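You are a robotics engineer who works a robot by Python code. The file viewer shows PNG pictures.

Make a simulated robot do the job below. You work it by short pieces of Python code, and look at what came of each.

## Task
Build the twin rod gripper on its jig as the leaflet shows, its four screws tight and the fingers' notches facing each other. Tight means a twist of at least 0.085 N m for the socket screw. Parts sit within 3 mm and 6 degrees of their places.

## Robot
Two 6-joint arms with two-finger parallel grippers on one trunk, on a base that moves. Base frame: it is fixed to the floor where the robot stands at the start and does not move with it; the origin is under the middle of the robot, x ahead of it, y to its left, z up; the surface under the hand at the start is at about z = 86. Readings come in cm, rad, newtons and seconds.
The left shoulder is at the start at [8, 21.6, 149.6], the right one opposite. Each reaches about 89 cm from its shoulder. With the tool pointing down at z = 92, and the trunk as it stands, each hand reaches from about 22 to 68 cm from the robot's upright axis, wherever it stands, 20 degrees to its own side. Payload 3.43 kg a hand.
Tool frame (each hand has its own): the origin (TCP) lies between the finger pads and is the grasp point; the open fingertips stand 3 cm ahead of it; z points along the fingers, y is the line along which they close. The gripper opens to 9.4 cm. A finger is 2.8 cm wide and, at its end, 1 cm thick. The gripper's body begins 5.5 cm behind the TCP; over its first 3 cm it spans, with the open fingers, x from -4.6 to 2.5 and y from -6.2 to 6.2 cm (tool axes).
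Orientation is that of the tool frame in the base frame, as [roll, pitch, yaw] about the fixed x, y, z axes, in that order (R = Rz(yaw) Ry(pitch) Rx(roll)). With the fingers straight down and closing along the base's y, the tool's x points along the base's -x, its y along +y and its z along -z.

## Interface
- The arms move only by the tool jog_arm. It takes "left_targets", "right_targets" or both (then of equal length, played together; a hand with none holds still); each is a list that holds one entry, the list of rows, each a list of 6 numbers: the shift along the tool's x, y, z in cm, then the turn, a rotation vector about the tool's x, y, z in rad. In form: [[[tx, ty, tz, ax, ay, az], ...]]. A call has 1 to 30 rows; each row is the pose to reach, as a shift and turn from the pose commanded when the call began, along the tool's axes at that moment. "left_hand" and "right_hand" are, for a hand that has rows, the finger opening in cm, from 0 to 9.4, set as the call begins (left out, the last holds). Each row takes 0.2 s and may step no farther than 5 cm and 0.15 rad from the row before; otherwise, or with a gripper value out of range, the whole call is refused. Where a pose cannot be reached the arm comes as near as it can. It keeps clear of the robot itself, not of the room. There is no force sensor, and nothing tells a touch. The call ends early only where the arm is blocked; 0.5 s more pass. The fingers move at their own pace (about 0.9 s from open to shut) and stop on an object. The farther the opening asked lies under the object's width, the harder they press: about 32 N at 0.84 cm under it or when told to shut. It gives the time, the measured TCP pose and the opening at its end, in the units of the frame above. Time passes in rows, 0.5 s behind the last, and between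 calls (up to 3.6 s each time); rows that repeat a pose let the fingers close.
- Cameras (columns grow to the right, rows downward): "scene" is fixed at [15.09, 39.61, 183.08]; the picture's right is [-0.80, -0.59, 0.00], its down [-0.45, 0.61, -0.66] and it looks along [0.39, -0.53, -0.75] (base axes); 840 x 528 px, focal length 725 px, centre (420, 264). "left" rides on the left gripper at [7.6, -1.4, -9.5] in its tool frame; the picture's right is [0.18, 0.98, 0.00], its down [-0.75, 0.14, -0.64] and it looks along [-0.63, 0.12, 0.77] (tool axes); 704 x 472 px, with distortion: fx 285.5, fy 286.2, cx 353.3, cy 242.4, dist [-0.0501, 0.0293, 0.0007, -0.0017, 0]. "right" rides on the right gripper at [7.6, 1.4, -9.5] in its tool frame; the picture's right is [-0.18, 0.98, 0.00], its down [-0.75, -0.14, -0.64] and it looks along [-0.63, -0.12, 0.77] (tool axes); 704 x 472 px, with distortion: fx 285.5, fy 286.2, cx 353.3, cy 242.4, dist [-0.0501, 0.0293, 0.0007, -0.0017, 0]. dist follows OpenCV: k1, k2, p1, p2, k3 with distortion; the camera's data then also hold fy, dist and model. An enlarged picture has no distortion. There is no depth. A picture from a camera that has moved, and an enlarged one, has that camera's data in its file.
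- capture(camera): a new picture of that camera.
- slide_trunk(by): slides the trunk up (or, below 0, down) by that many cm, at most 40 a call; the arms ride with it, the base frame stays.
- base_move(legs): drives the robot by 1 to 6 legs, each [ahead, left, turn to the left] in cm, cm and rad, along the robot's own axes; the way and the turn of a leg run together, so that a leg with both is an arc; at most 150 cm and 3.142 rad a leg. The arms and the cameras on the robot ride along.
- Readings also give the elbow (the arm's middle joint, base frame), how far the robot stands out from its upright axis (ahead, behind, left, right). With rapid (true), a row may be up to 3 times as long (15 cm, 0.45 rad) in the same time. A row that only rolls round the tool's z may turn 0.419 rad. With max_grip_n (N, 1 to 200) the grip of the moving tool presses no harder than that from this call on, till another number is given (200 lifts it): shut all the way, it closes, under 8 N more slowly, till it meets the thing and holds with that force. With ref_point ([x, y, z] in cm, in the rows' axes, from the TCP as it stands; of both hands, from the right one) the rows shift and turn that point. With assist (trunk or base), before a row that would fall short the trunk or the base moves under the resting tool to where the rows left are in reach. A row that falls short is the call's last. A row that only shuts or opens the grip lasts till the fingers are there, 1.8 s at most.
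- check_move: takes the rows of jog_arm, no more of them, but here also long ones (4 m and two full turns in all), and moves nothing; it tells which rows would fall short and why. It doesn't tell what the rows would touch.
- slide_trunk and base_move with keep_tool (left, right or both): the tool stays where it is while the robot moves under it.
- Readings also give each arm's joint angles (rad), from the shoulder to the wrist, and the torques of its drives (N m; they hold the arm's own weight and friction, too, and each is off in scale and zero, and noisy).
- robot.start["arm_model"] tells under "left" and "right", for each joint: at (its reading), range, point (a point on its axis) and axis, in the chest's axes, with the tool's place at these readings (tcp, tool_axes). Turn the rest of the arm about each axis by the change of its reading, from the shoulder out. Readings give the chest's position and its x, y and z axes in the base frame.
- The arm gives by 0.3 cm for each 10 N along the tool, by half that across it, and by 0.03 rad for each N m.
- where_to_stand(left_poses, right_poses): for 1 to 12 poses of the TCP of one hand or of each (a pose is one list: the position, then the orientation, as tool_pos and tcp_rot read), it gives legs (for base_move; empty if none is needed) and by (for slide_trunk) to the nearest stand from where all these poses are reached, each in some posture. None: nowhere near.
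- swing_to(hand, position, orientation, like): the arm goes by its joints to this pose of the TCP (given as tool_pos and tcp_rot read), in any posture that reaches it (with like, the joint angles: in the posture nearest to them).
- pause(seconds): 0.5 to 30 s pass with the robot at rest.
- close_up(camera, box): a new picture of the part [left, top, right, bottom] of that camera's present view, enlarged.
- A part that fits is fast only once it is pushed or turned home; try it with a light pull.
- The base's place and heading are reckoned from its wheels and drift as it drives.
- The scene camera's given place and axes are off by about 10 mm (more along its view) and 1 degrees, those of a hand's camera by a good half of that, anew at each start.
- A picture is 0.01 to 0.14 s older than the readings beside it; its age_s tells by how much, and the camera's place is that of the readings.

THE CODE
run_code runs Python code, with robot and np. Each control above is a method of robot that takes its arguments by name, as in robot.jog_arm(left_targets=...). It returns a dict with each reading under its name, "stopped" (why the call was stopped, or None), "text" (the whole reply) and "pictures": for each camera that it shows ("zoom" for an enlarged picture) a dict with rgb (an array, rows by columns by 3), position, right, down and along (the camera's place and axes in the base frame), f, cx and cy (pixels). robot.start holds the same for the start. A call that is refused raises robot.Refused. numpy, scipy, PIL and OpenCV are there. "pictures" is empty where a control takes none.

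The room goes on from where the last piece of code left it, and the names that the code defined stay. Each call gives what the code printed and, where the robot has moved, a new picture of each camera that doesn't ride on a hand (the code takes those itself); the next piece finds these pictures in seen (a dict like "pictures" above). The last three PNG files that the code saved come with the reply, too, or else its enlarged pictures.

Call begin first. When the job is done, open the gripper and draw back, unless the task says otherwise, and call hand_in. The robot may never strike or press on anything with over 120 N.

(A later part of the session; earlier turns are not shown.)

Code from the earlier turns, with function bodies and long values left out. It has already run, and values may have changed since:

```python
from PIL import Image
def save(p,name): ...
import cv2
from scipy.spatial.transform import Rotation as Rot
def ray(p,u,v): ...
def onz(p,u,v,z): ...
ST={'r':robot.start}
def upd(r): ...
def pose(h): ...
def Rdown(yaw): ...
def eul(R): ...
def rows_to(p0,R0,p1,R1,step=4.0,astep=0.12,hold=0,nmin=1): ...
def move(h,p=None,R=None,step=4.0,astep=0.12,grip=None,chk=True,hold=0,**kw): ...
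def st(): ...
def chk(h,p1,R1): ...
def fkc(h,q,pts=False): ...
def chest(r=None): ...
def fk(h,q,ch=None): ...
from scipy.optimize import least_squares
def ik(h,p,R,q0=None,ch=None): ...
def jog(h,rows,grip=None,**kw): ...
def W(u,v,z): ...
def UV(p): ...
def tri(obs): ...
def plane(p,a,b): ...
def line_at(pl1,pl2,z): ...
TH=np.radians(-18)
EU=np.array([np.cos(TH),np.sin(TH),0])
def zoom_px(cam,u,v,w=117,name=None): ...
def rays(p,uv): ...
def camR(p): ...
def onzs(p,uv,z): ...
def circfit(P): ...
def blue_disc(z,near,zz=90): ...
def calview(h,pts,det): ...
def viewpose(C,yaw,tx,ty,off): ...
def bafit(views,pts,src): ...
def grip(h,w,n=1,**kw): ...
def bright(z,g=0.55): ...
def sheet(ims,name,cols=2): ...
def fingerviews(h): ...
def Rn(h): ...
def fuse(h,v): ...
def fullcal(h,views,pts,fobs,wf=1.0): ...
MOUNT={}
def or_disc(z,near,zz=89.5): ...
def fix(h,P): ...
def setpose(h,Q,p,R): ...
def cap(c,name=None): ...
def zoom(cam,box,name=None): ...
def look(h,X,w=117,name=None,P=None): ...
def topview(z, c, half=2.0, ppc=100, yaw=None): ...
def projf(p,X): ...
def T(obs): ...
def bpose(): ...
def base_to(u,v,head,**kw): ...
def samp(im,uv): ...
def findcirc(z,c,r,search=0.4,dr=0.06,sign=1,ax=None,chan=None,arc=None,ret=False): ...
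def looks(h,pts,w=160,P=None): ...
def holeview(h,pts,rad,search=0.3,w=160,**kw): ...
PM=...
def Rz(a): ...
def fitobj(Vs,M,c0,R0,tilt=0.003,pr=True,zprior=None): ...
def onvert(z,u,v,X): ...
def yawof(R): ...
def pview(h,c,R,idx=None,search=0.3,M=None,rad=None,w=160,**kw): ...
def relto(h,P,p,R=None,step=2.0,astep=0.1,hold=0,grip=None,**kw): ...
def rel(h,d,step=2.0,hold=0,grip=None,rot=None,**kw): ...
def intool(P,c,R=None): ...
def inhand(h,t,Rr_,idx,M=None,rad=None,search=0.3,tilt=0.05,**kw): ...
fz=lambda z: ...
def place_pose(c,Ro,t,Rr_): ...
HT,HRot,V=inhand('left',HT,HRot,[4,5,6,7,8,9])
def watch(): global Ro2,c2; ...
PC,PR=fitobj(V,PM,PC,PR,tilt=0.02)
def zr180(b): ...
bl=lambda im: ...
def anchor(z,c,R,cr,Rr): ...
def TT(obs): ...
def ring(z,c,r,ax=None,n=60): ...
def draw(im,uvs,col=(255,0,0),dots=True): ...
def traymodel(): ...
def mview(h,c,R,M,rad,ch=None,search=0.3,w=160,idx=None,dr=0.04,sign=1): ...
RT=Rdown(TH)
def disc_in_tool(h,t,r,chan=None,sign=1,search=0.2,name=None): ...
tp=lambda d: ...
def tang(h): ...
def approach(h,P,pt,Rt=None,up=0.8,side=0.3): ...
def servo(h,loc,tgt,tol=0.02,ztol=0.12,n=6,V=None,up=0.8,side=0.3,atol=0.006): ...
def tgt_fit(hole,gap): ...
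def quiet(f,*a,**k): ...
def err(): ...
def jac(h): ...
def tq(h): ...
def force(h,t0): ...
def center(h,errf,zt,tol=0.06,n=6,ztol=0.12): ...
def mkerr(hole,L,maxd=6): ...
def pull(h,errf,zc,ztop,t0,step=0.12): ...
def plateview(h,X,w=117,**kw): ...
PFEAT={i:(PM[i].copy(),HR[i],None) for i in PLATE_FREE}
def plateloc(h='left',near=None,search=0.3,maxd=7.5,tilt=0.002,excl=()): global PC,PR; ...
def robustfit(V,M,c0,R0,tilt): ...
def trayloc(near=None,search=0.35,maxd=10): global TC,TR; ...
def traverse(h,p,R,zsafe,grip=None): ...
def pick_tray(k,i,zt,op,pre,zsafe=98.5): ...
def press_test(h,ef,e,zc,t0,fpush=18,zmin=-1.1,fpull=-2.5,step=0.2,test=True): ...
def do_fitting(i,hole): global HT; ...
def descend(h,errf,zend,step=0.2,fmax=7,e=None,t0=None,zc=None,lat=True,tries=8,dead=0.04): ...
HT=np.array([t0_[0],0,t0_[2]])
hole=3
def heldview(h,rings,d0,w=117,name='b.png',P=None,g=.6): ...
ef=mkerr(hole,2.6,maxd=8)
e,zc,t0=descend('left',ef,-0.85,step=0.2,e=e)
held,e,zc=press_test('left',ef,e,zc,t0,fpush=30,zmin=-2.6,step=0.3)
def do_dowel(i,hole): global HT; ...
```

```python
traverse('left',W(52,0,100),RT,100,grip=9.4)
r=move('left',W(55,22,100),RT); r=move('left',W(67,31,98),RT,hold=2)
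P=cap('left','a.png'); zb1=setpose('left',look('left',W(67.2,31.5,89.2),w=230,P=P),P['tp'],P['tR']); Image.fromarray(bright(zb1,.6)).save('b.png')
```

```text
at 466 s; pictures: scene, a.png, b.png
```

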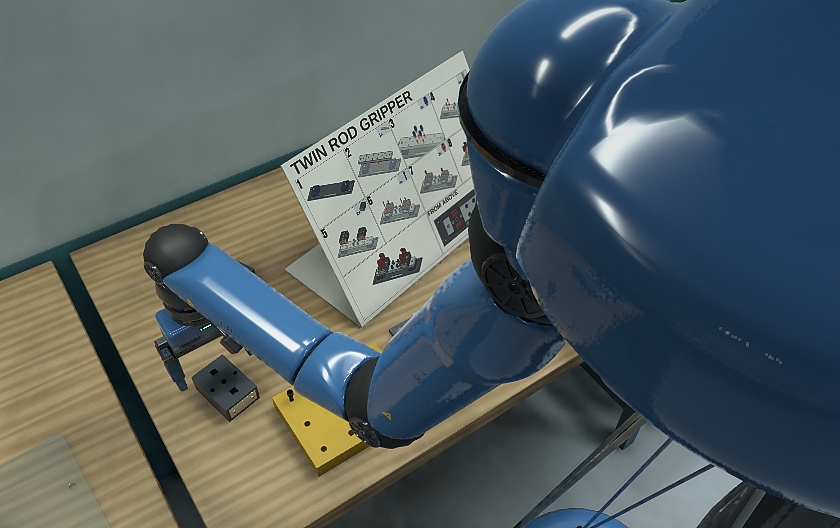

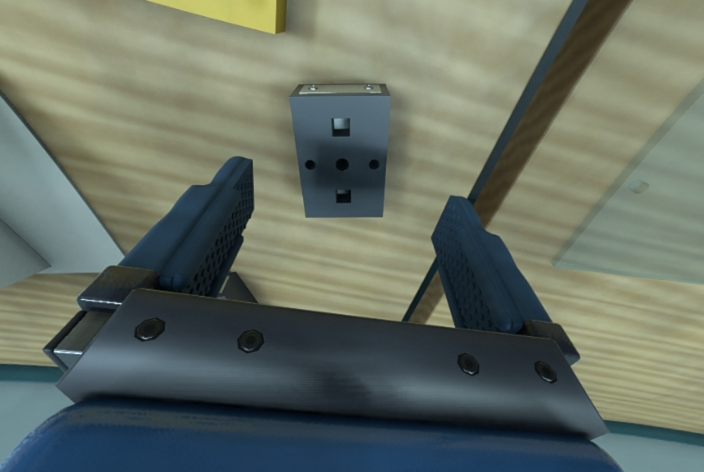

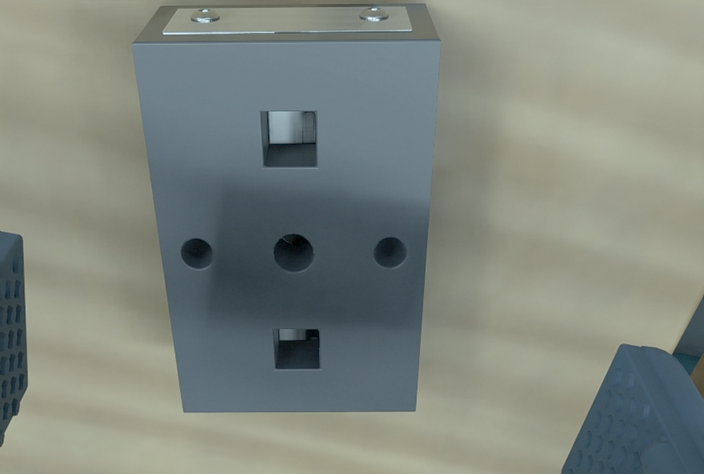

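```python
def hs(zt):
    return [findcirc(zb1,onz(zb1,u,v,zt),r_,0.15,dr=0.07) for u,v,r_ in[(197,253,.33),(293,252,.42),(390,252,.33)]]
o=hs(89.2); d=np.linalg.norm(o[0]['X']-o[2]['X']); cz=zb1['position'][2]; zt=cz-(cz-89.2)*4.2/d; o=hs(zt)
print(zt,[(UV(k['X']),round(k['r'],3),k['inl']) for k in o])
BC=(o[0]['X']+o[2]['X'])/2; dv=o[2]['X']-o[0]['X']; BR=Rz(np.arctan2(dv[1],dv[0])-np.pi/2); print(np.degrees(yawof(BR)-TH))
for uv in [(133,42),(441,41),(416,411),(183,412),(260,111),(317,110.5),(317,167),(263,167),(273,329),(320,329),(320,368.5),(275,368.5)]: print(BR.T@(onz(zb1,*uv,zt)-BC))
print(onvert(zb1,160,6,onz(zb1,133,42,zt)),onvert(zb1,425,3,onz(zb1,441,41,zt)))
print('sq depth',onvert(zb1,315,143,onz(zb1,317,167,zt)))
```

```text
89.32618125933476 [(array([68.074, 28.261, 89.326]), np.float64(0.345), 0.9166666666666666), (array([67.66 , 30.323, 89.326]), np.float64(0.432), 0.9583333333333334), (array([67.244, 32.378, 89.326]), np.float64(0.347), 0.9444444444444444)]
11.39767619472801
[-4.187 -2.849  0.   ]
[-4.158  2.904  0.   ]
[4.174 2.911 0.   ]
[ 4.175 -2.884  0.   ]
[-2.941 -0.546  0.   ]
[-2.942  0.571  0.   ]
[-1.846  0.553  0.   ]
[-1.854 -0.549  0.   ]
[ 1.864 -0.528  0.   ]
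[1.87  0.561 0.   ]
[2.934 0.545 0.   ]
[ 2.928 -0.532  0.   ]
(np.float64(86.04573812472735), np.float64(0.010518993849999903)) (np.float64(85.76530598945965), np.float64(0.006197470266032969))
sq depth (np.float64(87.83834710689747), np.float64(0.06596684417305923))
at 466 s; pictures: none, as the robot has not moved
```

```python
def seg(a,b,ds=0.12,trim=0.08):
    a,b=np.array(a,float),np.array(b,float); L=np.linalg.norm(b-a); t=(b-a)/L; s=np.linspace(trim,L-trim,max(2,int(L/ds)))
    return np.c_[a+s[:,None]*t,np.tile(t,(len(s),1))]
def rect(cx,cy,hx,hy,z=0,ds=0.12):
    c=[(cx-hx,cy-hy,z),(cx+hx,cy-hy,z),(cx+hx,cy+hy,z),(cx-hx,cy+hy,z)]; return np.vstack([seg(c[i],c[(i+1)%4],ds) for i in range(4)])
def circ(cx,cy,r,z=0,n=24,a0=0,a1=2*np.pi):
    th=np.linspace(a0,a1,n,endpoint=False); return np.c_[cx+r*np.cos(th),cy+r*np.sin(th),np.full(n,z),-np.sin(th),np.cos(th),np.zeros(n)]
def hitbox(o,X,lo,hi):
    d=X-o
    with np.errstate(divide='ignore',invalid='ignore'):
        t1=(lo-o)/d; t2=(hi-o)/d
    tn=np.nanmax(np.minimum(t1,t2),1); tf=np.nanmin(np.maximum(t1,t2),1); return (tn<tf)&(tn<0.999)&(tf>0)
def occl(P,X,g=None,tp=None,tR=None):
    tp=P['tp'] if tp is None else tp; tR=P['tR'] if tR is None else tR; g=ST['r'][P['h']+'_grip_width'] if g is None else g
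    o=tR.T@(P['position']-tp); Xt=(X-tp)@tR; m=np.zeros(len(X),bool)
    for s in(-1,1):
        for y0,y1,z0,z1 in((g/2-0.04,g/2+1.12,1.0,3.07),(g/2-0.15,g/2+1.65,-5.5,1.5)):
            ys=sorted((s*y0,s*y1)); m|=hitbox(o,Xt,np.array([-1.48,ys[0],z0]),np.array([1.48,ys[1],z1]))
    return m|hitbox(o,Xt,np.array([-4.6,-6.3,-9]),np.array([2.55,6.3,-4.9]))
def edgefit(zs,E,c,R,search=(0.3,0.12,0.05,0.03),tilt=0.003,masks=None,pr=True,prior=None):
    """E: rows of point+tangent in the model frame; zs: pictures with poses"""
    c0,R0=np.array(c,float),R; x=np.zeros(6); G=[]
    for z in zs:
        g=cv2.GaussianBlur(np.log(z['rgb'].astype(np.float32)+10),(0,0),1.0)
        G.append((cv2.Sobel(g,cv2.CV_32F,1,0,ksize=3)/8,cv2.Sobel(g,cv2.CV_32F,0,1,ksize=3)/8))
    po=lambda x:(c0+x[:3],Rot.from_rotvec(x[3:]).as_matrix()@R0)
    for sr in search:
        c,R=po(x); obs=[]
        for k,(z,(gx,gy)) in enumerate(zip(zs,G)):
            X=c+E[:,:3]@R.T; uv=projf(z,X); t=projf(z,X+0.01*E[:,3:]@R.T)-uv; t/=np.linalg.norm(t,axis=1)[:,None]+1e-9; n=np.c_[-t[:,1],t[:,0]]
            H,Wd=gx.shape[:2]; ok=(uv[:,0]>6)&(uv[:,0]<Wd-6)&(uv[:,1]>6)&(uv[:,1]<H-6)
            if 'tp' in z: ok&=~occl(z,X,z.get('g'))
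            if masks is not None: ok&=masks(z,X,c,R)
            if ok.sum()==0: continue
            ppc=z['f']/np.mean((X[ok]-z['position'])@z['along']); m=max(2.5,sr*ppc); s=np.arange(-m,m+.01,0.25)
            Q=uv[ok][:,None]+s[None,:,None]*n[ok][:,None]
            d=np.linalg.norm(samp(gx,Q)*n[ok][:,0,None,None]+samp(gy,Q)*n[ok][:,1,None,None],axis=2)
            j=(d*np.exp(-0.5*(s/m)**2)).argmax(1); dm=d[np.arange(len(j)),j]; good=(j>0)&(j<len(s)-1)&(dm>0.012)
            obs.append((z,np.where(ok)[0][good],Q[np.arange(len(j)),j][good],n[ok][good],ppc,ok.sum()))
        def f(x):
            c,R=po(x); out=[((projf(z,c+E[i,:3]@R.T)-q)*n).sum(1)/ppc/0.01 for z,i,q,n,ppc,_ in obs]
            return np.concatenate(out)
        sc=max(0.7,sr/0.01/5)
        def f2(x):
            r=f(x); r=np.sign(r)*sc*np.sqrt(np.log1p((r/sc)**2))
            return np.r_[r,x[3:5]/tilt,x[5]/0.2,x[:3]/1.0] if prior is None else np.r_[r,prior(*po(x))]
        x=least_squares(f2,x).x
    r=f(x); c,R=po(x); tot=sum(o[5] for o in obs); inl=(np.abs(r)<1.5).sum()
    if pr: print('  edge',UV(c),'rpy',np.degrees(Rot.from_matrix(Rz(-TH)@R).as_euler('xyz')).round(2),'inl %d/%d'%(inl,tot),'med mm %.3f'%(np.median(np.abs(r))*0.1))
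    return c,R,inl/max(tot,1),inl
def overlay(z,E,c,R,g=.6,im=None,col=(255,0,0)):
    X=c+E[:,:3]@R.T
    if 'tp' in z: X=X[~occl(z,X,z.get('g'))]
    return draw(bright(z,g) if im is None else im,[projf(z,X)],col)
def shot(h,X,w,P=None):
    P=P or cap(h); z=setpose(h,look(h,X,w=w,P=P),P['tp'],P['tR']); z['g']=ST['r'][h+'_grip_width']; return z
BE=np.vstack([rect(0,0,4.2,2.9,ds=0.25),rect(-2.4,0,.545,.545),rect(2.4,0,.545,.545),circ(0,0,.43),circ(0,-2.1,.345),circ(0,2.1,.345)])
BC,BR,q,_=edgefit([zb1],BE,BC,BR)
RB=Rdown(yawof(BR))
r=move('left',BC+[0,0,4.5],RB,grip=7.6,hold=2)
z=shot('left',BC,260); BC,BR,q,_=edgefit([z],BE,BC,BR); print(intool(z,BC))
Image.fromarray(overlay(z,BE,BC,BR)).save('a.png')
```

```text
edge [67.681 30.322 89.275] rpy [-0.01  0.15 11.4 ] inl 220/256 med mm 0.052
  edge [67.619 30.291 89.207] rpy [ 0.06  0.11 11.37] inl 218/244 med mm 0.049
[ 0.042 -0.046  4.35 ]
at 467 s; pictures: scene, a.png
```

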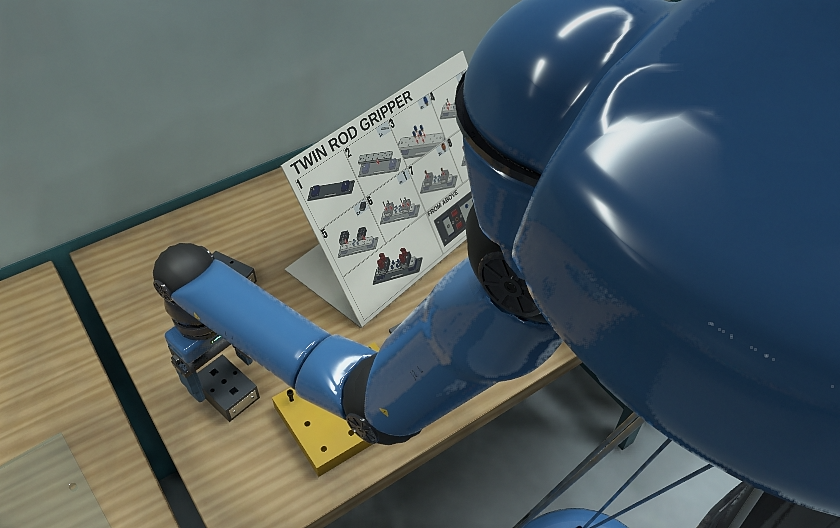

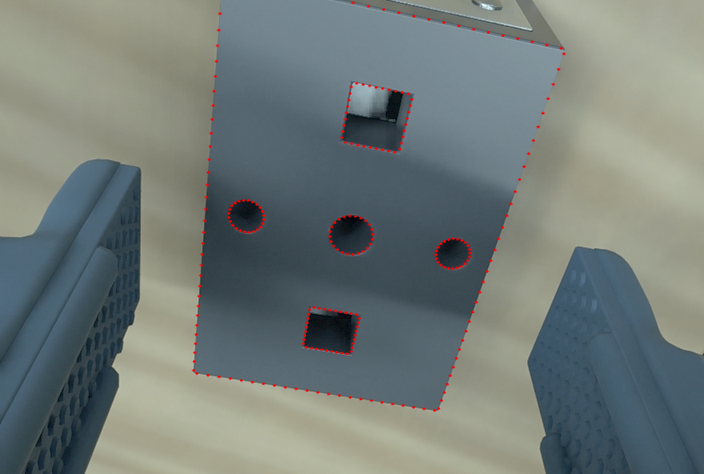

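```python
def grasp_block():
    global BC,BR,HT,HRot
    z=shot('left',BC,260); BC,BR,q,_=edgefit([z],BE,BC,BR); assert q>0.6
    relto('left',z,BC+[0,0,1.4],Rdown(yawof(BR)),step=0.8,hold=2)
    for k in range(3):
        z=shot('left',BC,300); BC,BR,q,_=edgefit([z],BE,BC,BR); assert q>0.6; t=intool(z,BC); print(t)
        if np.abs(t[:2]).max()<0.13: break
        jog('left',[[0.7*t[0],0.7*t[1],0,0,0,0]]*3)
    t,Rr_=intool(z,BC,BR)
    print(grip('left',6.15),grip('left',0))
    rel('left',[0,0,3],step=0.5,hold=2)
    HT,HRot=t,Rr_; return block_inhand()
def block_inhand(name='a.png'):
    global HT,HRot
    P=cap('left'); z=shot('left',P['tp']+P['tR']@HT,300,P); c,Ro,q,_=edgefit([z],BE,P['tp']+P['tR']@HT,P['tR']@HRot,tilt=0.05); assert q>0.5
    HT,HRot=intool(z,c,Ro); print('in hand',HT,np.degrees(Rot.from_matrix(HRot@np.diag([-1.,1,-1])).as_rotvec()))
    if name: Image.fromarray(overlay(z,BE,c,Ro)).save(name)
grasp_block()
```

```text
edge [67.621 30.293 89.204] rpy [ 0.02  0.12 11.35] inl 224/246 med mm 0.049
  edge [67.599 30.347 89.258] rpy [ 0.05  0.15 11.41] inl 223/250 med mm 0.049
[ 0.014 -0.016  1.595]
6.13 5.77
  edge [67.597 30.318 92.108] rpy [-0.2   0.07 11.33] inl 192/221 med mm 0.052
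in hand [0.039 0.005 1.586] [ 0.222  0.344 -0.309]
at 472 s; pictures: scene, a.png
```

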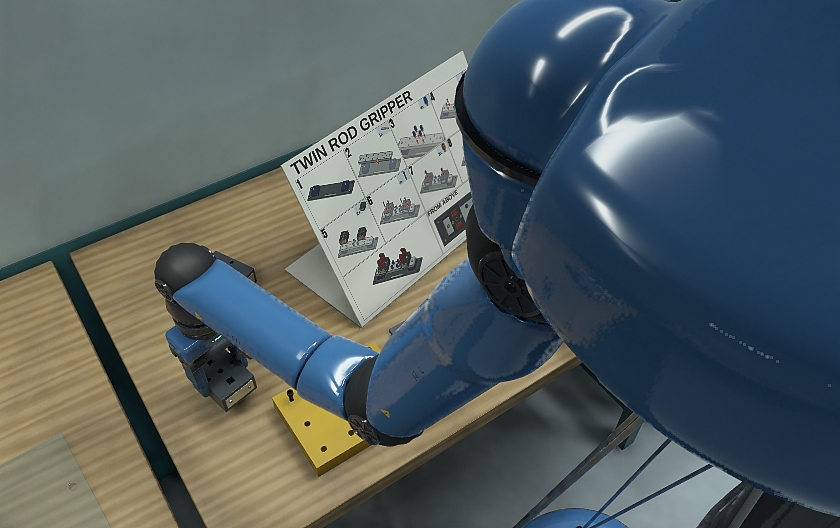

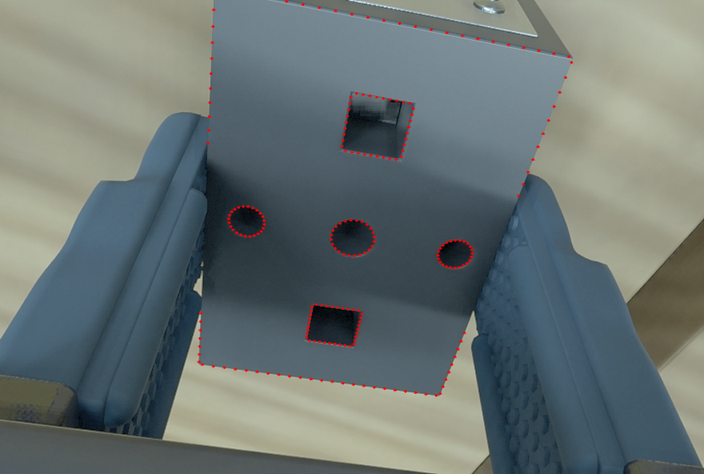

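```python
p,R=pose('left'); move('left',[p[0],p[1],101],R,step=2)
r=move('left',W(55,22,101),RT,step=3)
BY=-7.8
def blk_target(gap): return place_pose(PC+PR@[0,BY,3.4+gap],PR,HT,HRot)
p,R=blk_target(3.5)
r=move('left',np.r_[(p-2*EU)[:2],101],R,step=3); r=move('left',p,R,step=2,hold=2)
block_inhand(None)
V=plateloc(near=np.array([0,BY]),maxd=20); save(V['P'],'a.png')
```

```text
edge [ 57.454 -20.817  97.383] rpy [ 0.24 -0.01 -1.45] inl 193/221 med mm 0.049
in hand [0.029 0.003 1.592] [ 0.27   0.459 -0.265]
  seen [(9, 1.0), (12, 1.0), (108, 1.0), (105, 1.0), (107, 1.0)]
  obj [ 57.637 -13.196  90.488] yaw -1.38 n 5 max 0.003
at 480 s; pictures: scene, a.png
```

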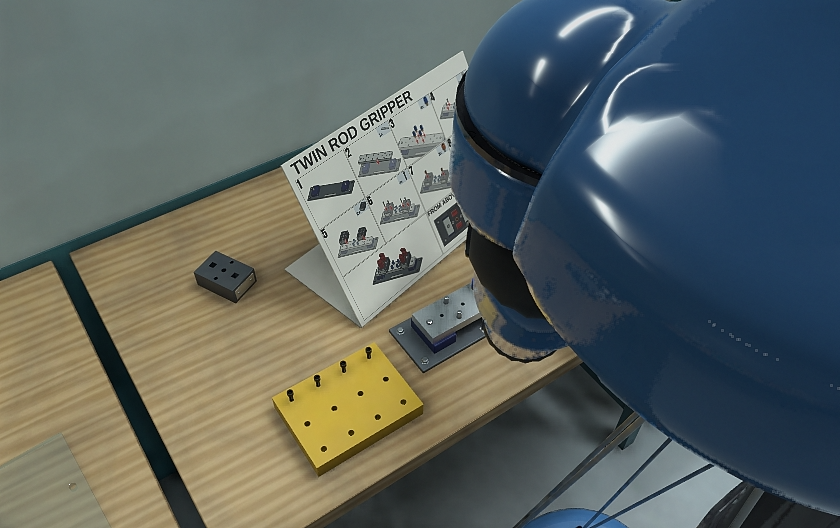

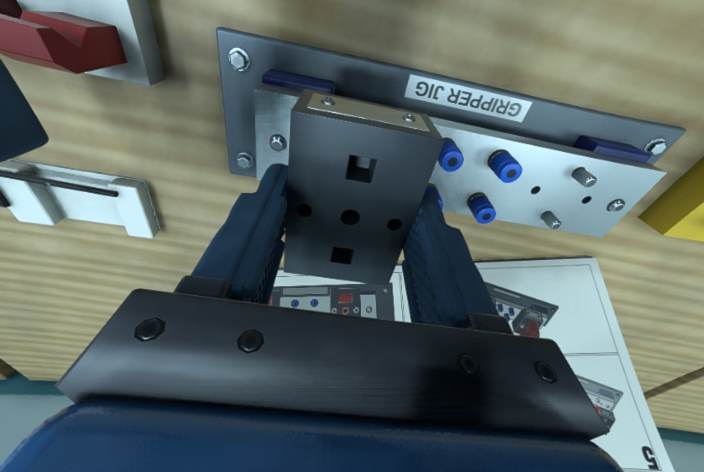

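```python
def mkerr_blk(BY,maxd=20):
    def f():
        V=quiet(plateloc,near=np.array([0,BY]),maxd=maxd); P=V['P']; assert V['ok']
        f.rot=Rot.from_matrix(PR@(P['tR']@HRot).T).as_rotvec()
        return UV(P['tp']+P['tR']@(HT+HRot@[0,0,-3.4])-(PC+PR@[0,BY,0]))
    return f
def set_block(BY):
    ef=mkerr_blk(BY); e=ef(); print(e,np.degrees(ef.rot))
    rel('left',W(-e[0],-e[1],2.1-e[2]),rot=ef.rot,step=1,hold=2)
    e=center('left',ef,1.7,tol=0.07); print('rot',np.degrees(ef.rot))
    e,zc,t0=descend('left',ef,0.2,step=0.2,e=e); print('rot',np.degrees(ef.rot)); assert e[2]-zc<0.3
    held,e,zc=press_test('left',ef,e,zc,t0,fpush=16,zmin=-0.9,test=False); print('rot',np.degrees(ef.rot))
    block_inhand(); print(ef()); return ef,e,zc,t0
ef,e,zc,t0=set_block(BY)
```

```text
[0.009 0.192 3.482] [-0.278  0.092  0.069]
  off [-0.082 -0.078  2.111]
  off [-0.125 -0.014  1.699]
  off [-0.059 -0.031  1.596]
rot [ 0.273 -0.081  0.052]
  cmd 1.40 [ 0.001 -0.061  1.459] lag 0.06 F [-0.6  0.5  0.9]
  cmd 1.20 [-0.003 -0.025  1.279] lag 0.08 F [-0.8  0.6  1.2]
  cmd 1.00 [-0.075 -0.074  1.109] lag 0.11 F [-0.6  0.8  1.7]
  cmd 0.80 [-0.038  0.05   0.877] lag 0.08 F [-0.9  0.7  1.1]
  cmd 0.60 [-0.034 -0.042  0.612] lag 0.02 F [-0.1  0.4  1.6]
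  cmd 0.40 [-0.002 -0.063  0.433] lag 0.04 F [-0.5  0.3  1. ]
  cmd 0.20 [0.073 0.008 0.226] lag 0.03 F [-0.3  0.8  2.1]
rot [ 0.27  -0.093  0.041]
  push 0.00 [ 0.01   0.052 -0.073] F [-0.5  0.6  1.4]
  push -0.20 [ 0.016  0.036 -0.083] F [-1.4  0.8  2.9]
  push -0.40 [ 0.056  0.061 -0.083] F [-3.6  0.2  9. ]
  push -0.60 [ 0.06   0.059 -0.089] F [-1.9  2.7 17. ]
HELD None
rot [ 0.074 -0.178 -0.023]
  edge [ 57.496 -20.948  93.83 ] rpy [-0.01  0.11 -1.38] inl 189/221 med mm 0.050
in hand [0.023 0.001 1.595] [ 0.071  0.481 -0.239]
[ 0.08   0.079 -0.097]
at 490 s; pictures: scene, a.png
```

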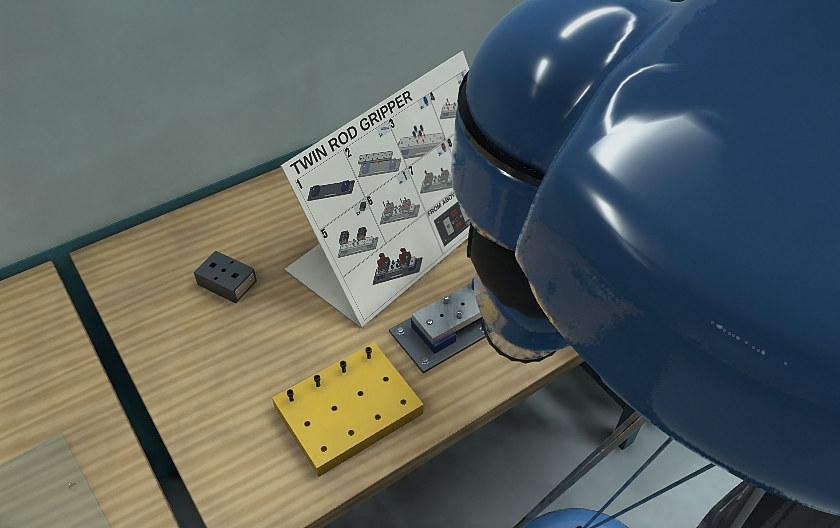

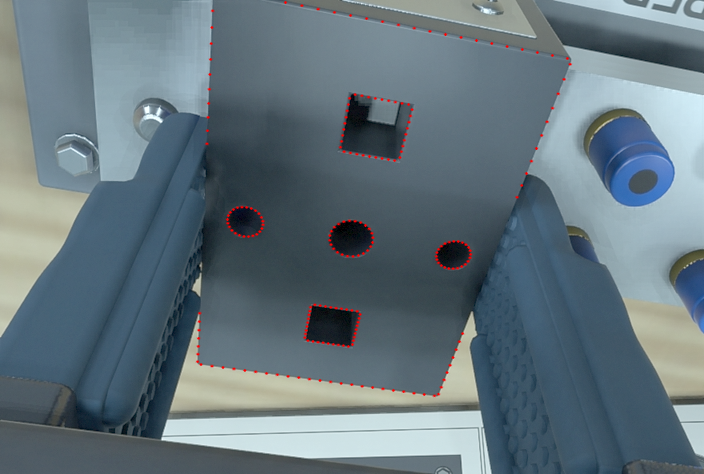

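```python
grip('left',7.0); rel('left',[0,0,4.0],hold=2)
for k in (1,4): PFEAT.pop(k,None)
BP={}
def measure_block(BY,h='left',name='a.png'):
    V=plateloc(h,near=np.array([0,BY]),maxd=20); assert V['ok']
    c=PC+PR@[0,BY,3.35]; z=shot(h,c,260,V['P']); c2,R2,q,_=edgefit([z],BE,c,PR,tilt=0.003)
    t,Rr_=PR.T@(c2-PC),PR.T@R2; print('block on plate',t,np.degrees(Rot.from_matrix(Rr_).as_rotvec()))
    Image.fromarray(overlay(z,BE,c2,R2)).save(name); return t,Rr_,anchor(z,PC,PR,np.zeros(3),np.eye(3))
t,Rr_,zA=measure_block(-7.8)
r=move('left',W(53,-13,101),RT,grip=9.4,hold=2)
t,Rr_,zB=measure_block(-7.8,name='b.png')
c,Ro,q,_=edgefit([zA,zB],BE,t,Rr_,pr=False); print(c,np.degrees(Rot.from_matrix(Ro).as_rotvec()),q)
```

```text
seen [(9, 1.0), (12, 1.0), (108, 1.0), (105, 1.0), (107, 1.0)]
  obj [ 57.603 -13.204  90.486] yaw -1.37 n 5 max 0.002
  edge [ 57.508 -20.917  93.797] rpy [ 0.01  0.18 -1.35] inl 220/252 med mm 0.053
block on plate [ 0.09  -7.717  3.302] [0.075 0.184 0.024]
  seen [(9, 1.0), (106, 1.0), (108, 1.0), (105, 1.0), (107, 1.0)]
  obj [ 57.659 -13.231  90.459] yaw -1.36 n 5 max 0.004
  edge [ 57.297 -20.978  93.745] rpy [-0.09  0.03 -1.28] inl 66/100 med mm 0.051
block on plate [-0.178 -7.758  3.275] [-0.007  0.032  0.076]
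[ 0.074 -7.723  3.332] [0.177 0.287 0.045] 0.833810888252149
at 493 s; pictures: scene, a.png, b.png
```

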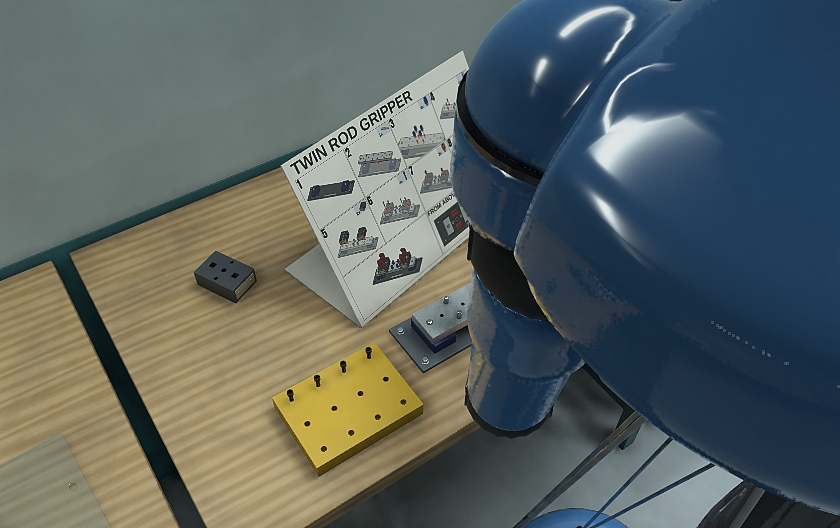

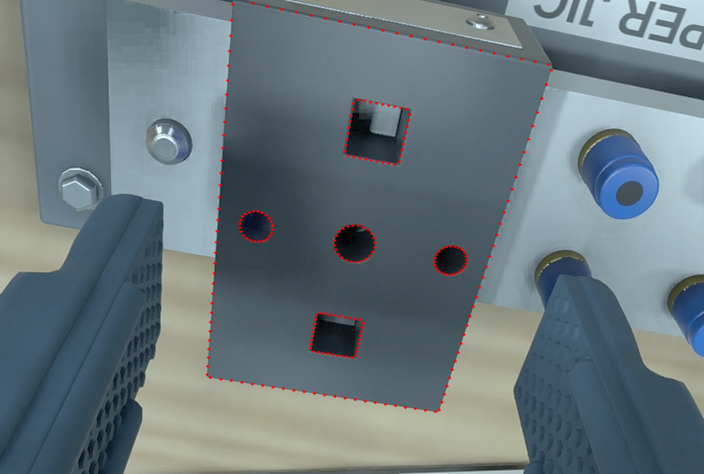

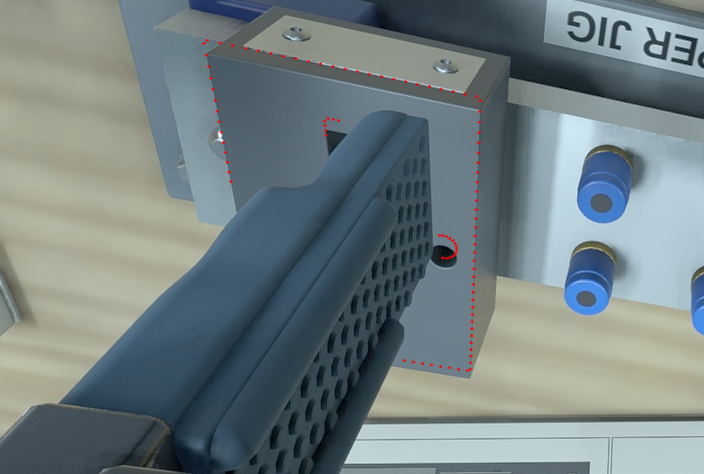

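```python
r=move('left',W(51,-20.5,100),RT,hold=2)
t,Rr_,zB=measure_block(-7.8)
r=move('left',W(63,-20.0,101),RT,hold=2)
t,Rr_,zC=measure_block(-7.8)
c,Ro,q,_=edgefit([zA,zB,zC],BE,t,Rr_,pr=False); print(c,np.degrees(Rot.from_matrix(Ro).as_rotvec()),q)
z=look('left',PC+PR@[0,-7.8,3.3],w=130); Image.fromarray(bright(z,.45)).save('b.png')
```

```text
seen [(12, 0.93), (106, 0.99), (105, 1.0)]
  obj [ 57.686 -13.169  90.477] yaw -1.40 n 3 max 0.000
  edge [ 57.595 -20.884  93.798] rpy [-0.1   0.03 -1.38] inl 196/223 med mm 0.066
block on plate [ 0.097 -7.719  3.311] [-0.026  0.038  0.019]
  seen [(9, 1.0), (12, 1.0), (106, 1.0), (108, 1.0), (105, 1.0), (107, 1.0)]
  obj [ 57.715 -13.237  90.468] yaw -1.38 n 6 max 0.002
  edge [ 57.594 -20.947  93.817] rpy [-0.15  0.08 -1.28] inl 163/191 med mm 0.050
block on plate [ 0.066 -7.718  3.333] [-0.036  0.123  0.093]
[ 0.073 -7.718  3.329] [-0.066  0.258  0.042] 0.8348348348348348
at 496 s; pictures: scene, a.png, b.png
```

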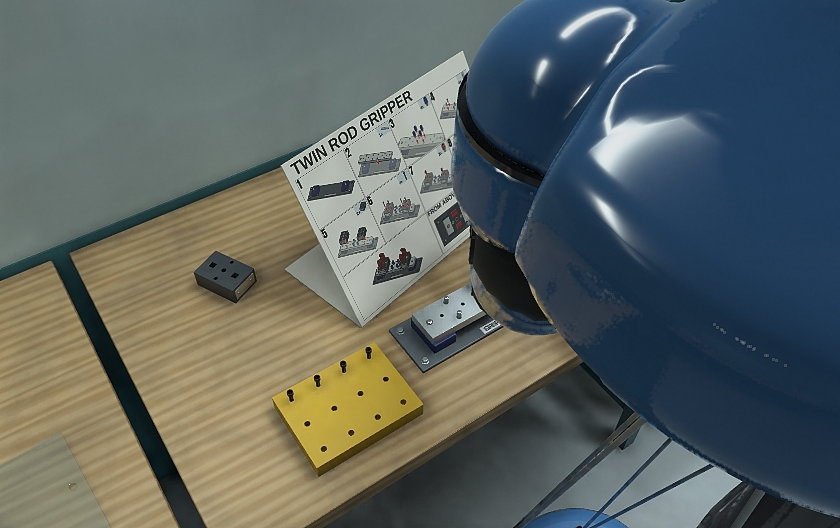

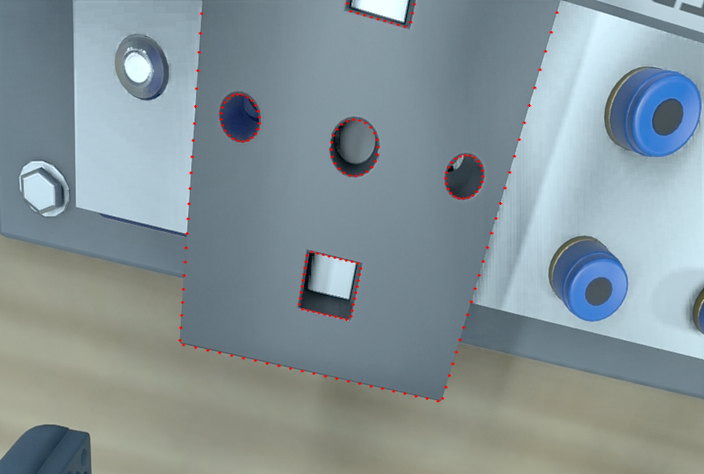

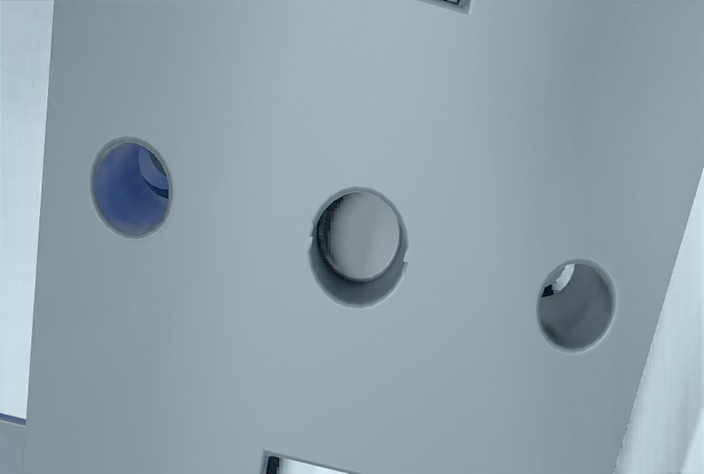

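```python
def blk_rel(BY,h='left'):
    V=quiet(plateloc,h,near=np.array([0,BY]),maxd=20); assert V['ok']
    c=PC+PR@[0,BY,3.33]; z=shot(h,c,280,V['P']); c2,R2,q,_=edgefit([z],BE,c,PR,search=(0.2,0.1,0.05,0.03),tilt=0.003,pr=False); assert q>0.6
    return PR.T@(c2-c),np.degrees(yawof(PR.T@R2)),z,c2,R2
def nudge_block(BY,tol=0.035,n=12):
    for k in range(n):
        d,a,z,c2,R2=blk_rel(BY); print('  block off',d,'yaw %.2f'%a,force('left',T0).round(1))
        if np.hypot(*d[:2])<tol and abs(a)<0.4: return True
        rel('left',-0.6*(PR@[d[0],d[1],0]),rot=[0,0,-np.radians(a)*0.7 if abs(a)>0.25 else 0],hold=2)
c=PC+PR@[0.075,-7.72,3.33]
r=move('left',c+[0,0,4.5],Rdown(yawof(PR)),grip=7.0,hold=2)
d,a,z,c2,R2=blk_rel(-7.8); relto('left',z,c2+[0,0,1.5],Rdown(yawof(PR)),step=0.8,hold=2)
d,a,z,c2,R2=blk_rel(-7.8); print(d,a,intool(z,c2)); T0=tq('left')
print(grip('left',6.15),grip('left',0))
print(nudge_block(-7.8))
```

```text
[ 0.091  0.089 -0.018] 0.019770827240301426 [0.047 0.018 1.311]
6.13 5.77
  block off [ 0.091  0.081 -0.023] yaw -0.08 [0.6 0.3 0.1]
  block off [-0.005  0.037 -0.012] yaw -0.10 [1.6 1.9 3.1]
  block off [-0.022  0.023 -0.021] yaw -0.12 [0.5 0.4 2.8]
True
at 501 s; pictures: scene, 1942_zoom.png, 1943_zoom.png, 1944_zoom.png
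```

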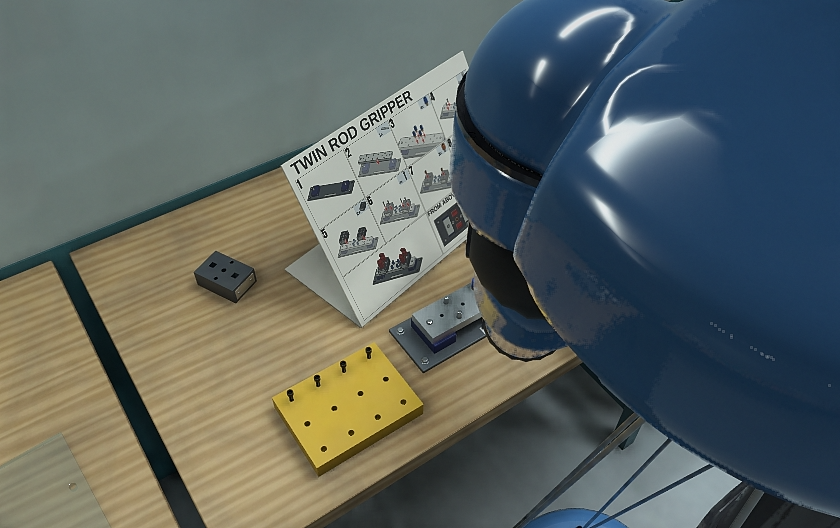

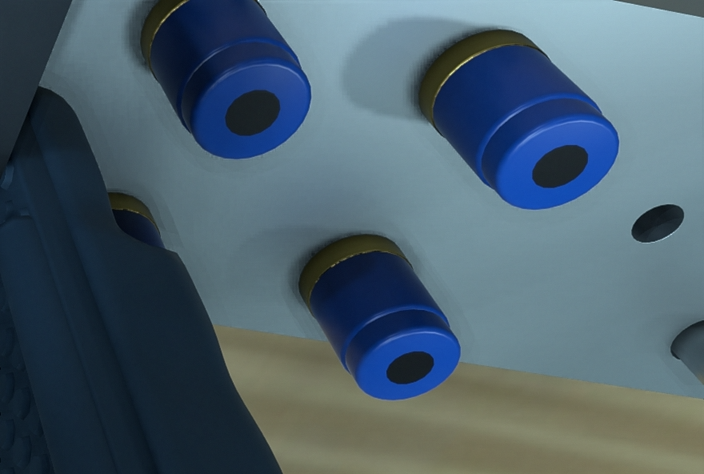

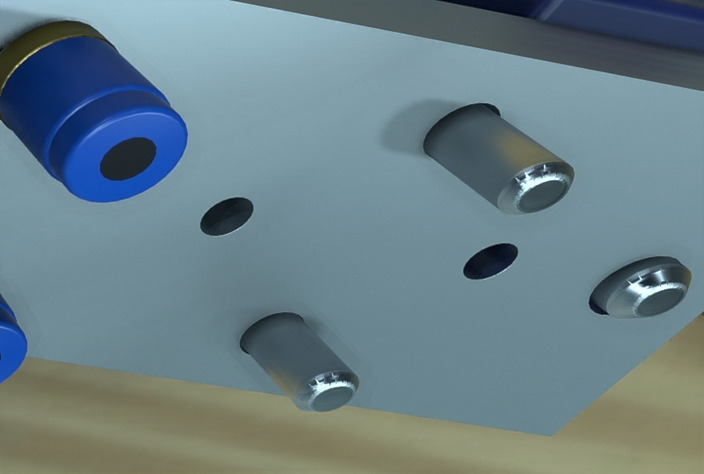

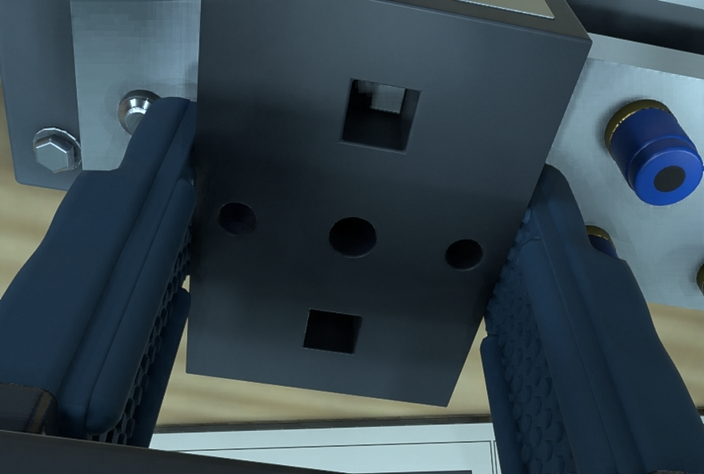

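```python
grip('left',7.0); rel('left',[0,0,4.0],hold=2); d,a,z,c2,R2=blk_rel(-7.8); print(d,a)
traverse('left',W(53,0,101),RT,101,grip=9.4)
r=move('left',W(55,24,101),RT); r=move('left',W(66,26,101),RT)
STAND=(bpose()[0].copy(),bpose()[1])
r=base_to(19.5,4,TH-np.radians(20),keep_tool='left')
print('shoulder',UV(chest()[0]+chest()[1]@np.array([7.96,21.56,0])))
r=move('left',W(84,25,99),RT,hold=2)
P=cap('left','a.png')
```

```text
[-0.03   0.015 -0.04 ] -0.10274837083553787
base (array([19.127,  4.333]), -0.665) None
shoulder [ 34.012  21.996 149.089]
at 517 s; pictures: scene, a.png
```

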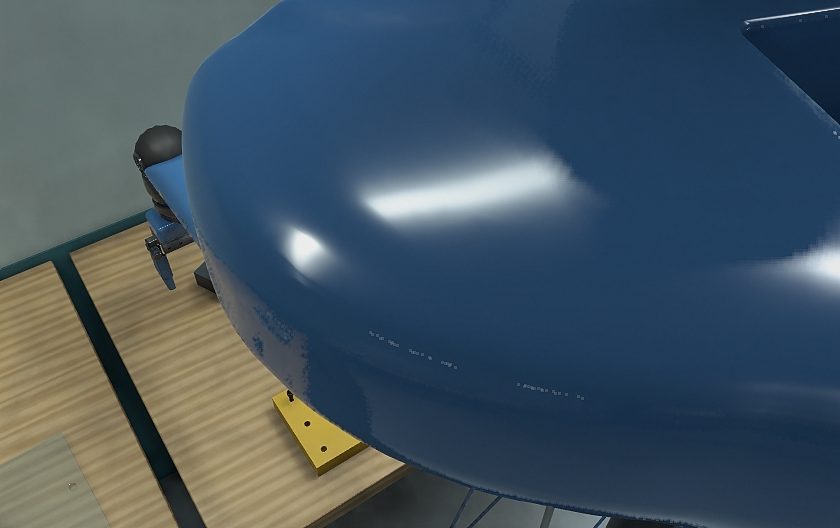

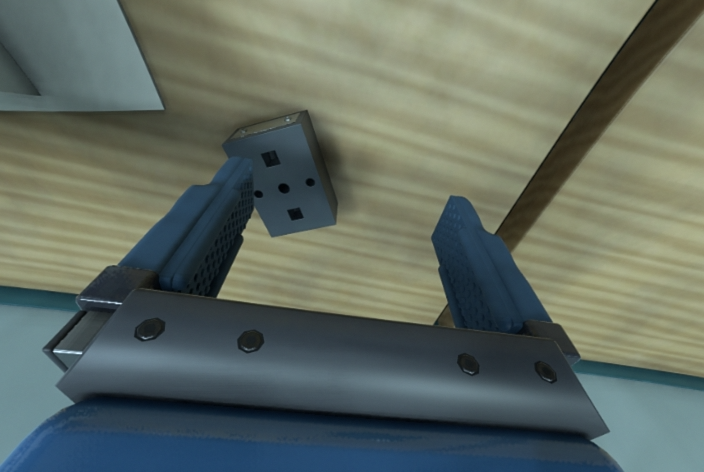

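```python
a_,b_=onz(P,258,194,89.25),onz(P,310,182,89.25); BC=onz(P,284,188,89.25); BR=Rz(np.arctan2(*(b_-a_)[[1,0]])-np.pi/2)
z=shot('left',BC,230,P); BC,BR,q,_=edgefit([z],BE,BC,BR)
print('leaflet foot',UV(onz(P,163,110,85.9)),UV(onz(P,115,0,85.9)))
RB=Rdown(yawof(BR)); print('camera at grasp',UV(BC+[0,0,1.4]+RB@MOUNT['left'][0]),'body corners',[UV(BC+RB@[x,-6.2,-7]) for x in(-4.6,2.5)])
print(ik('left',BC+[0,0,1.4],RB))
Image.fromarray(overlay(z,BE,BC,BR)).save('a.png')
```

```text
edge [87.852 20.443 89.188] rpy [-0.03  0.05 24.8 ] inl 218/229 med mm 0.058
leaflet foot [84.849 10.681 85.9  ] [78.852  9.396 85.9  ]
camera at grasp [81.634 16.281 99.778] body corners [array([94.629, 16.744, 96.188]), array([88.183, 13.766, 96.188])]
(array([ 0.32 ,  0.602,  0.   ,  0.759, -0.   , -1.361,  0.462]), np.float64(1.098348141923959e-13))
at 517 s; pictures: a.png
```

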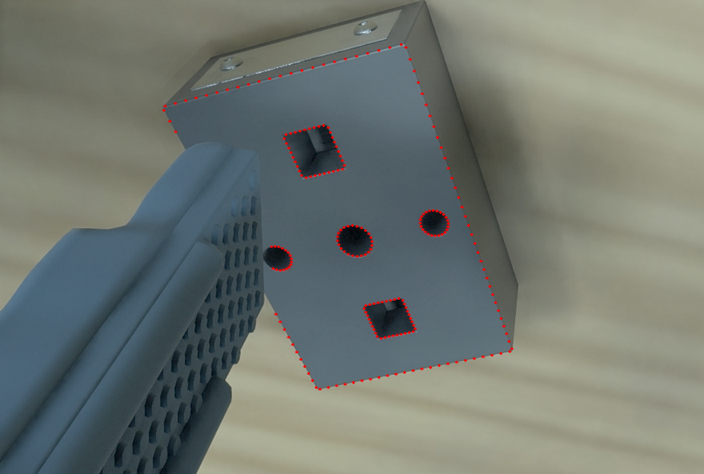

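```python
r=move('left',BC+[0,0,9],RB,grip=7.6); r=move('left',BC+[0,0,4.5],RB,step=2,hold=2)
grasp_block()
p,R=pose('left'); move('left',[p[0],p[1],100.5],R,step=2)
r=move('left',W(66,26,101),RT,step=3)
r=base_to(STAND[0][0],STAND[0][1],ST['r']['robot x, y, heading'][2],keep_tool='left')
r=base_to(STAND[0][0],STAND[0][1],STAND[1],keep_tool='left')
r=move('left',W(54,20,101),RT,step=3)
r=move('left',W(54,-5.4,101),RT,step=3,hold=3)
block_inhand(None); P=cap('left','b.png'); print(UV(pose('right')[0]))
```

```text
edge [87.853 20.526 89.197] rpy [ 0.05  0.12 24.88] inl 231/248 med mm 0.048
  edge [87.889 20.446 89.196] rpy [ 0.02  0.11 24.85] inl 225/247 med mm 0.048
[ 0.007 -0.237  1.42 ]
  edge [87.882 20.574 89.252] rpy [ 0.03  0.15 24.85] inl 227/249 med mm 0.047
[ 0.126 -0.019  1.412]
6.16 5.8
  edge [87.9   20.39  92.211] rpy [-0.06  0.17 24.75] inl 196/220 med mm 0.050
in hand [ 0.081 -0.005  1.452] [-0.442  0.14   0.007]
base (array([15.937, -6.073]), -0.659) None
base (array([16.19 , -5.948]), -0.318) None
  edge [54.016 -5.51  99.532] rpy [ 0.05  0.07 -0.15] inl 188/220 med mm 0.050
in hand [ 0.072 -0.006  1.451] [-0.225  0.214  0.035]
[ 54.318 -38.215 100.96 ]
at 538 s; pictures: scene, a.png, b.png
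```

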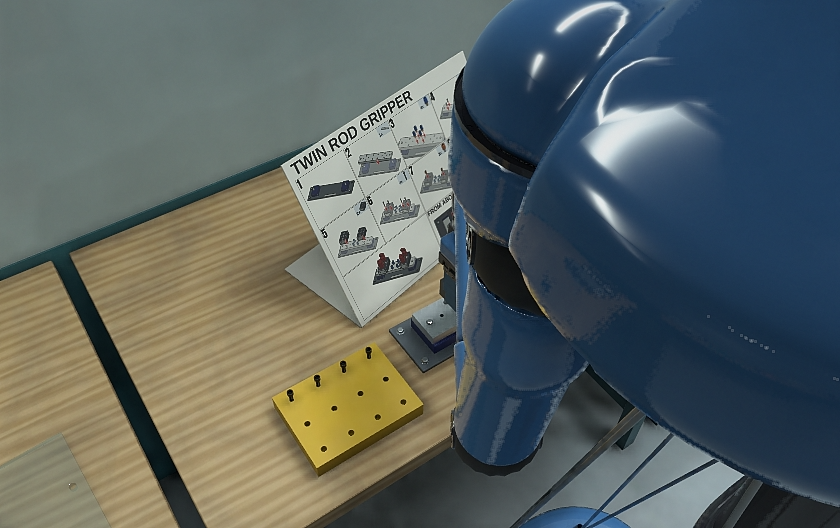

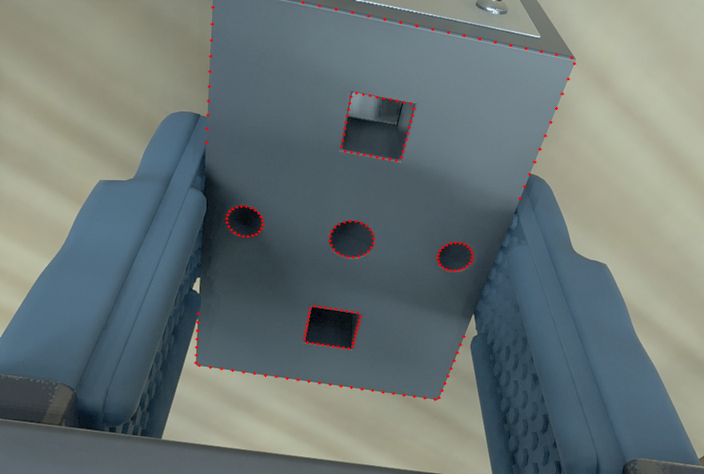

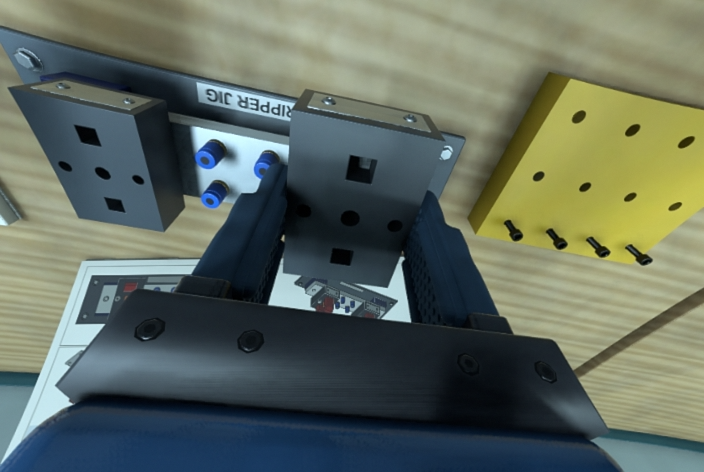

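```python
print(UV(onz(P,203,159,92.5)),UV(PC+PR@PFEAT[105][0]))
PC=PC+onz(P,203,159,92.5)-(PC+PR@PFEAT[105][0])
for k in (9,12): PFEAT.pop(k,None)
BY=7.8
V=plateloc(near=np.array([0,BY]),maxd=20,search=0.5); assert V['ok']
p,R=blk_target(3.5); r=move('left',p,R,step=2,hold=2)
V=plateloc(near=np.array([0,BY]),maxd=20); save(V['P'],'b.png'); assert V['ok'] and len(V['res'])>=3
ef,e,zc,t0=set_block(BY)
```

```text
[ 56.063 -15.115  92.5  ] [ 55.996 -15.04   92.53 ]
  seen [(106, 1.0), (105, 1.0), (107, 0.65)]
  obj [ 57.794 -13.146  90.478] yaw -1.33 n 3 max 0.002
  seen [(106, 1.0), (108, 1.0), (105, 1.0), (107, 1.0)]
  obj [ 57.732 -13.18   90.439] yaw -1.37 n 4 max 0.001
[-0.152 -0.13   3.444] [-0.153 -0.218  0.171]
  off [ 0.066 -0.008  2.2  ]
  off [ 0.012 -0.052  1.737]
rot [ 0.143 -0.01  -0.305]
  cmd 1.54 [0.031 0.108 1.631] lag 0.09 F [-0.1  0.3  1.2]
  cmd 1.34 [-0.078  0.061  1.378] lag 0.04 F [0.2 0.4 1.2]
  cmd 1.14 [-0.077 -0.03   1.12 ] lag -0.02 F [-0.2  0.5  0.8]
  cmd 0.94 [-0.013  0.062  0.864] lag -0.07 F [-0.1 -0.1  0.5]
  cmd 0.74 [-0.001 -0.01   0.716] lag -0.02 F [ 0.   0.4 -0.1]
  cmd 0.54 [0.006 0.029 0.557] lag 0.02 F [ 0.  -0.2  1. ]
  cmd 0.34 [ 0.014 -0.043  0.312] lag -0.03 F [-0.   0.4  0.4]
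  cmd 0.20 [-0.04  -0.065  0.087] lag -0.11 F [-0.2  0.4  0.7]
rot [ 0.203 -0.002 -0.327]
  push 0.00 [ 0.047  0.    -0.035] F [0.4 0.8 1.9]
  push -0.20 [ 0.044 -0.007 -0.043] F [-0.2  0.8  5.2]
  push -0.40 [ 0.041 -0.004 -0.038] F [ 0.8  1.  10.5]
  push -0.60 [ 0.044 -0.006 -0.044] F [-0.6  1.5 16.1]
HELD None
rot [ 0.13  -0.169 -0.318]
  edge [58.039 -5.373 93.849] rpy [-0.1   0.08 -1.03] inl 189/220 med mm 0.049
in hand [ 0.067 -0.004  1.456] [-0.235  0.253  0.069]
[ 0.046  0.001 -0.041]
at 550 s; pictures: scene, b.png, a.png
```

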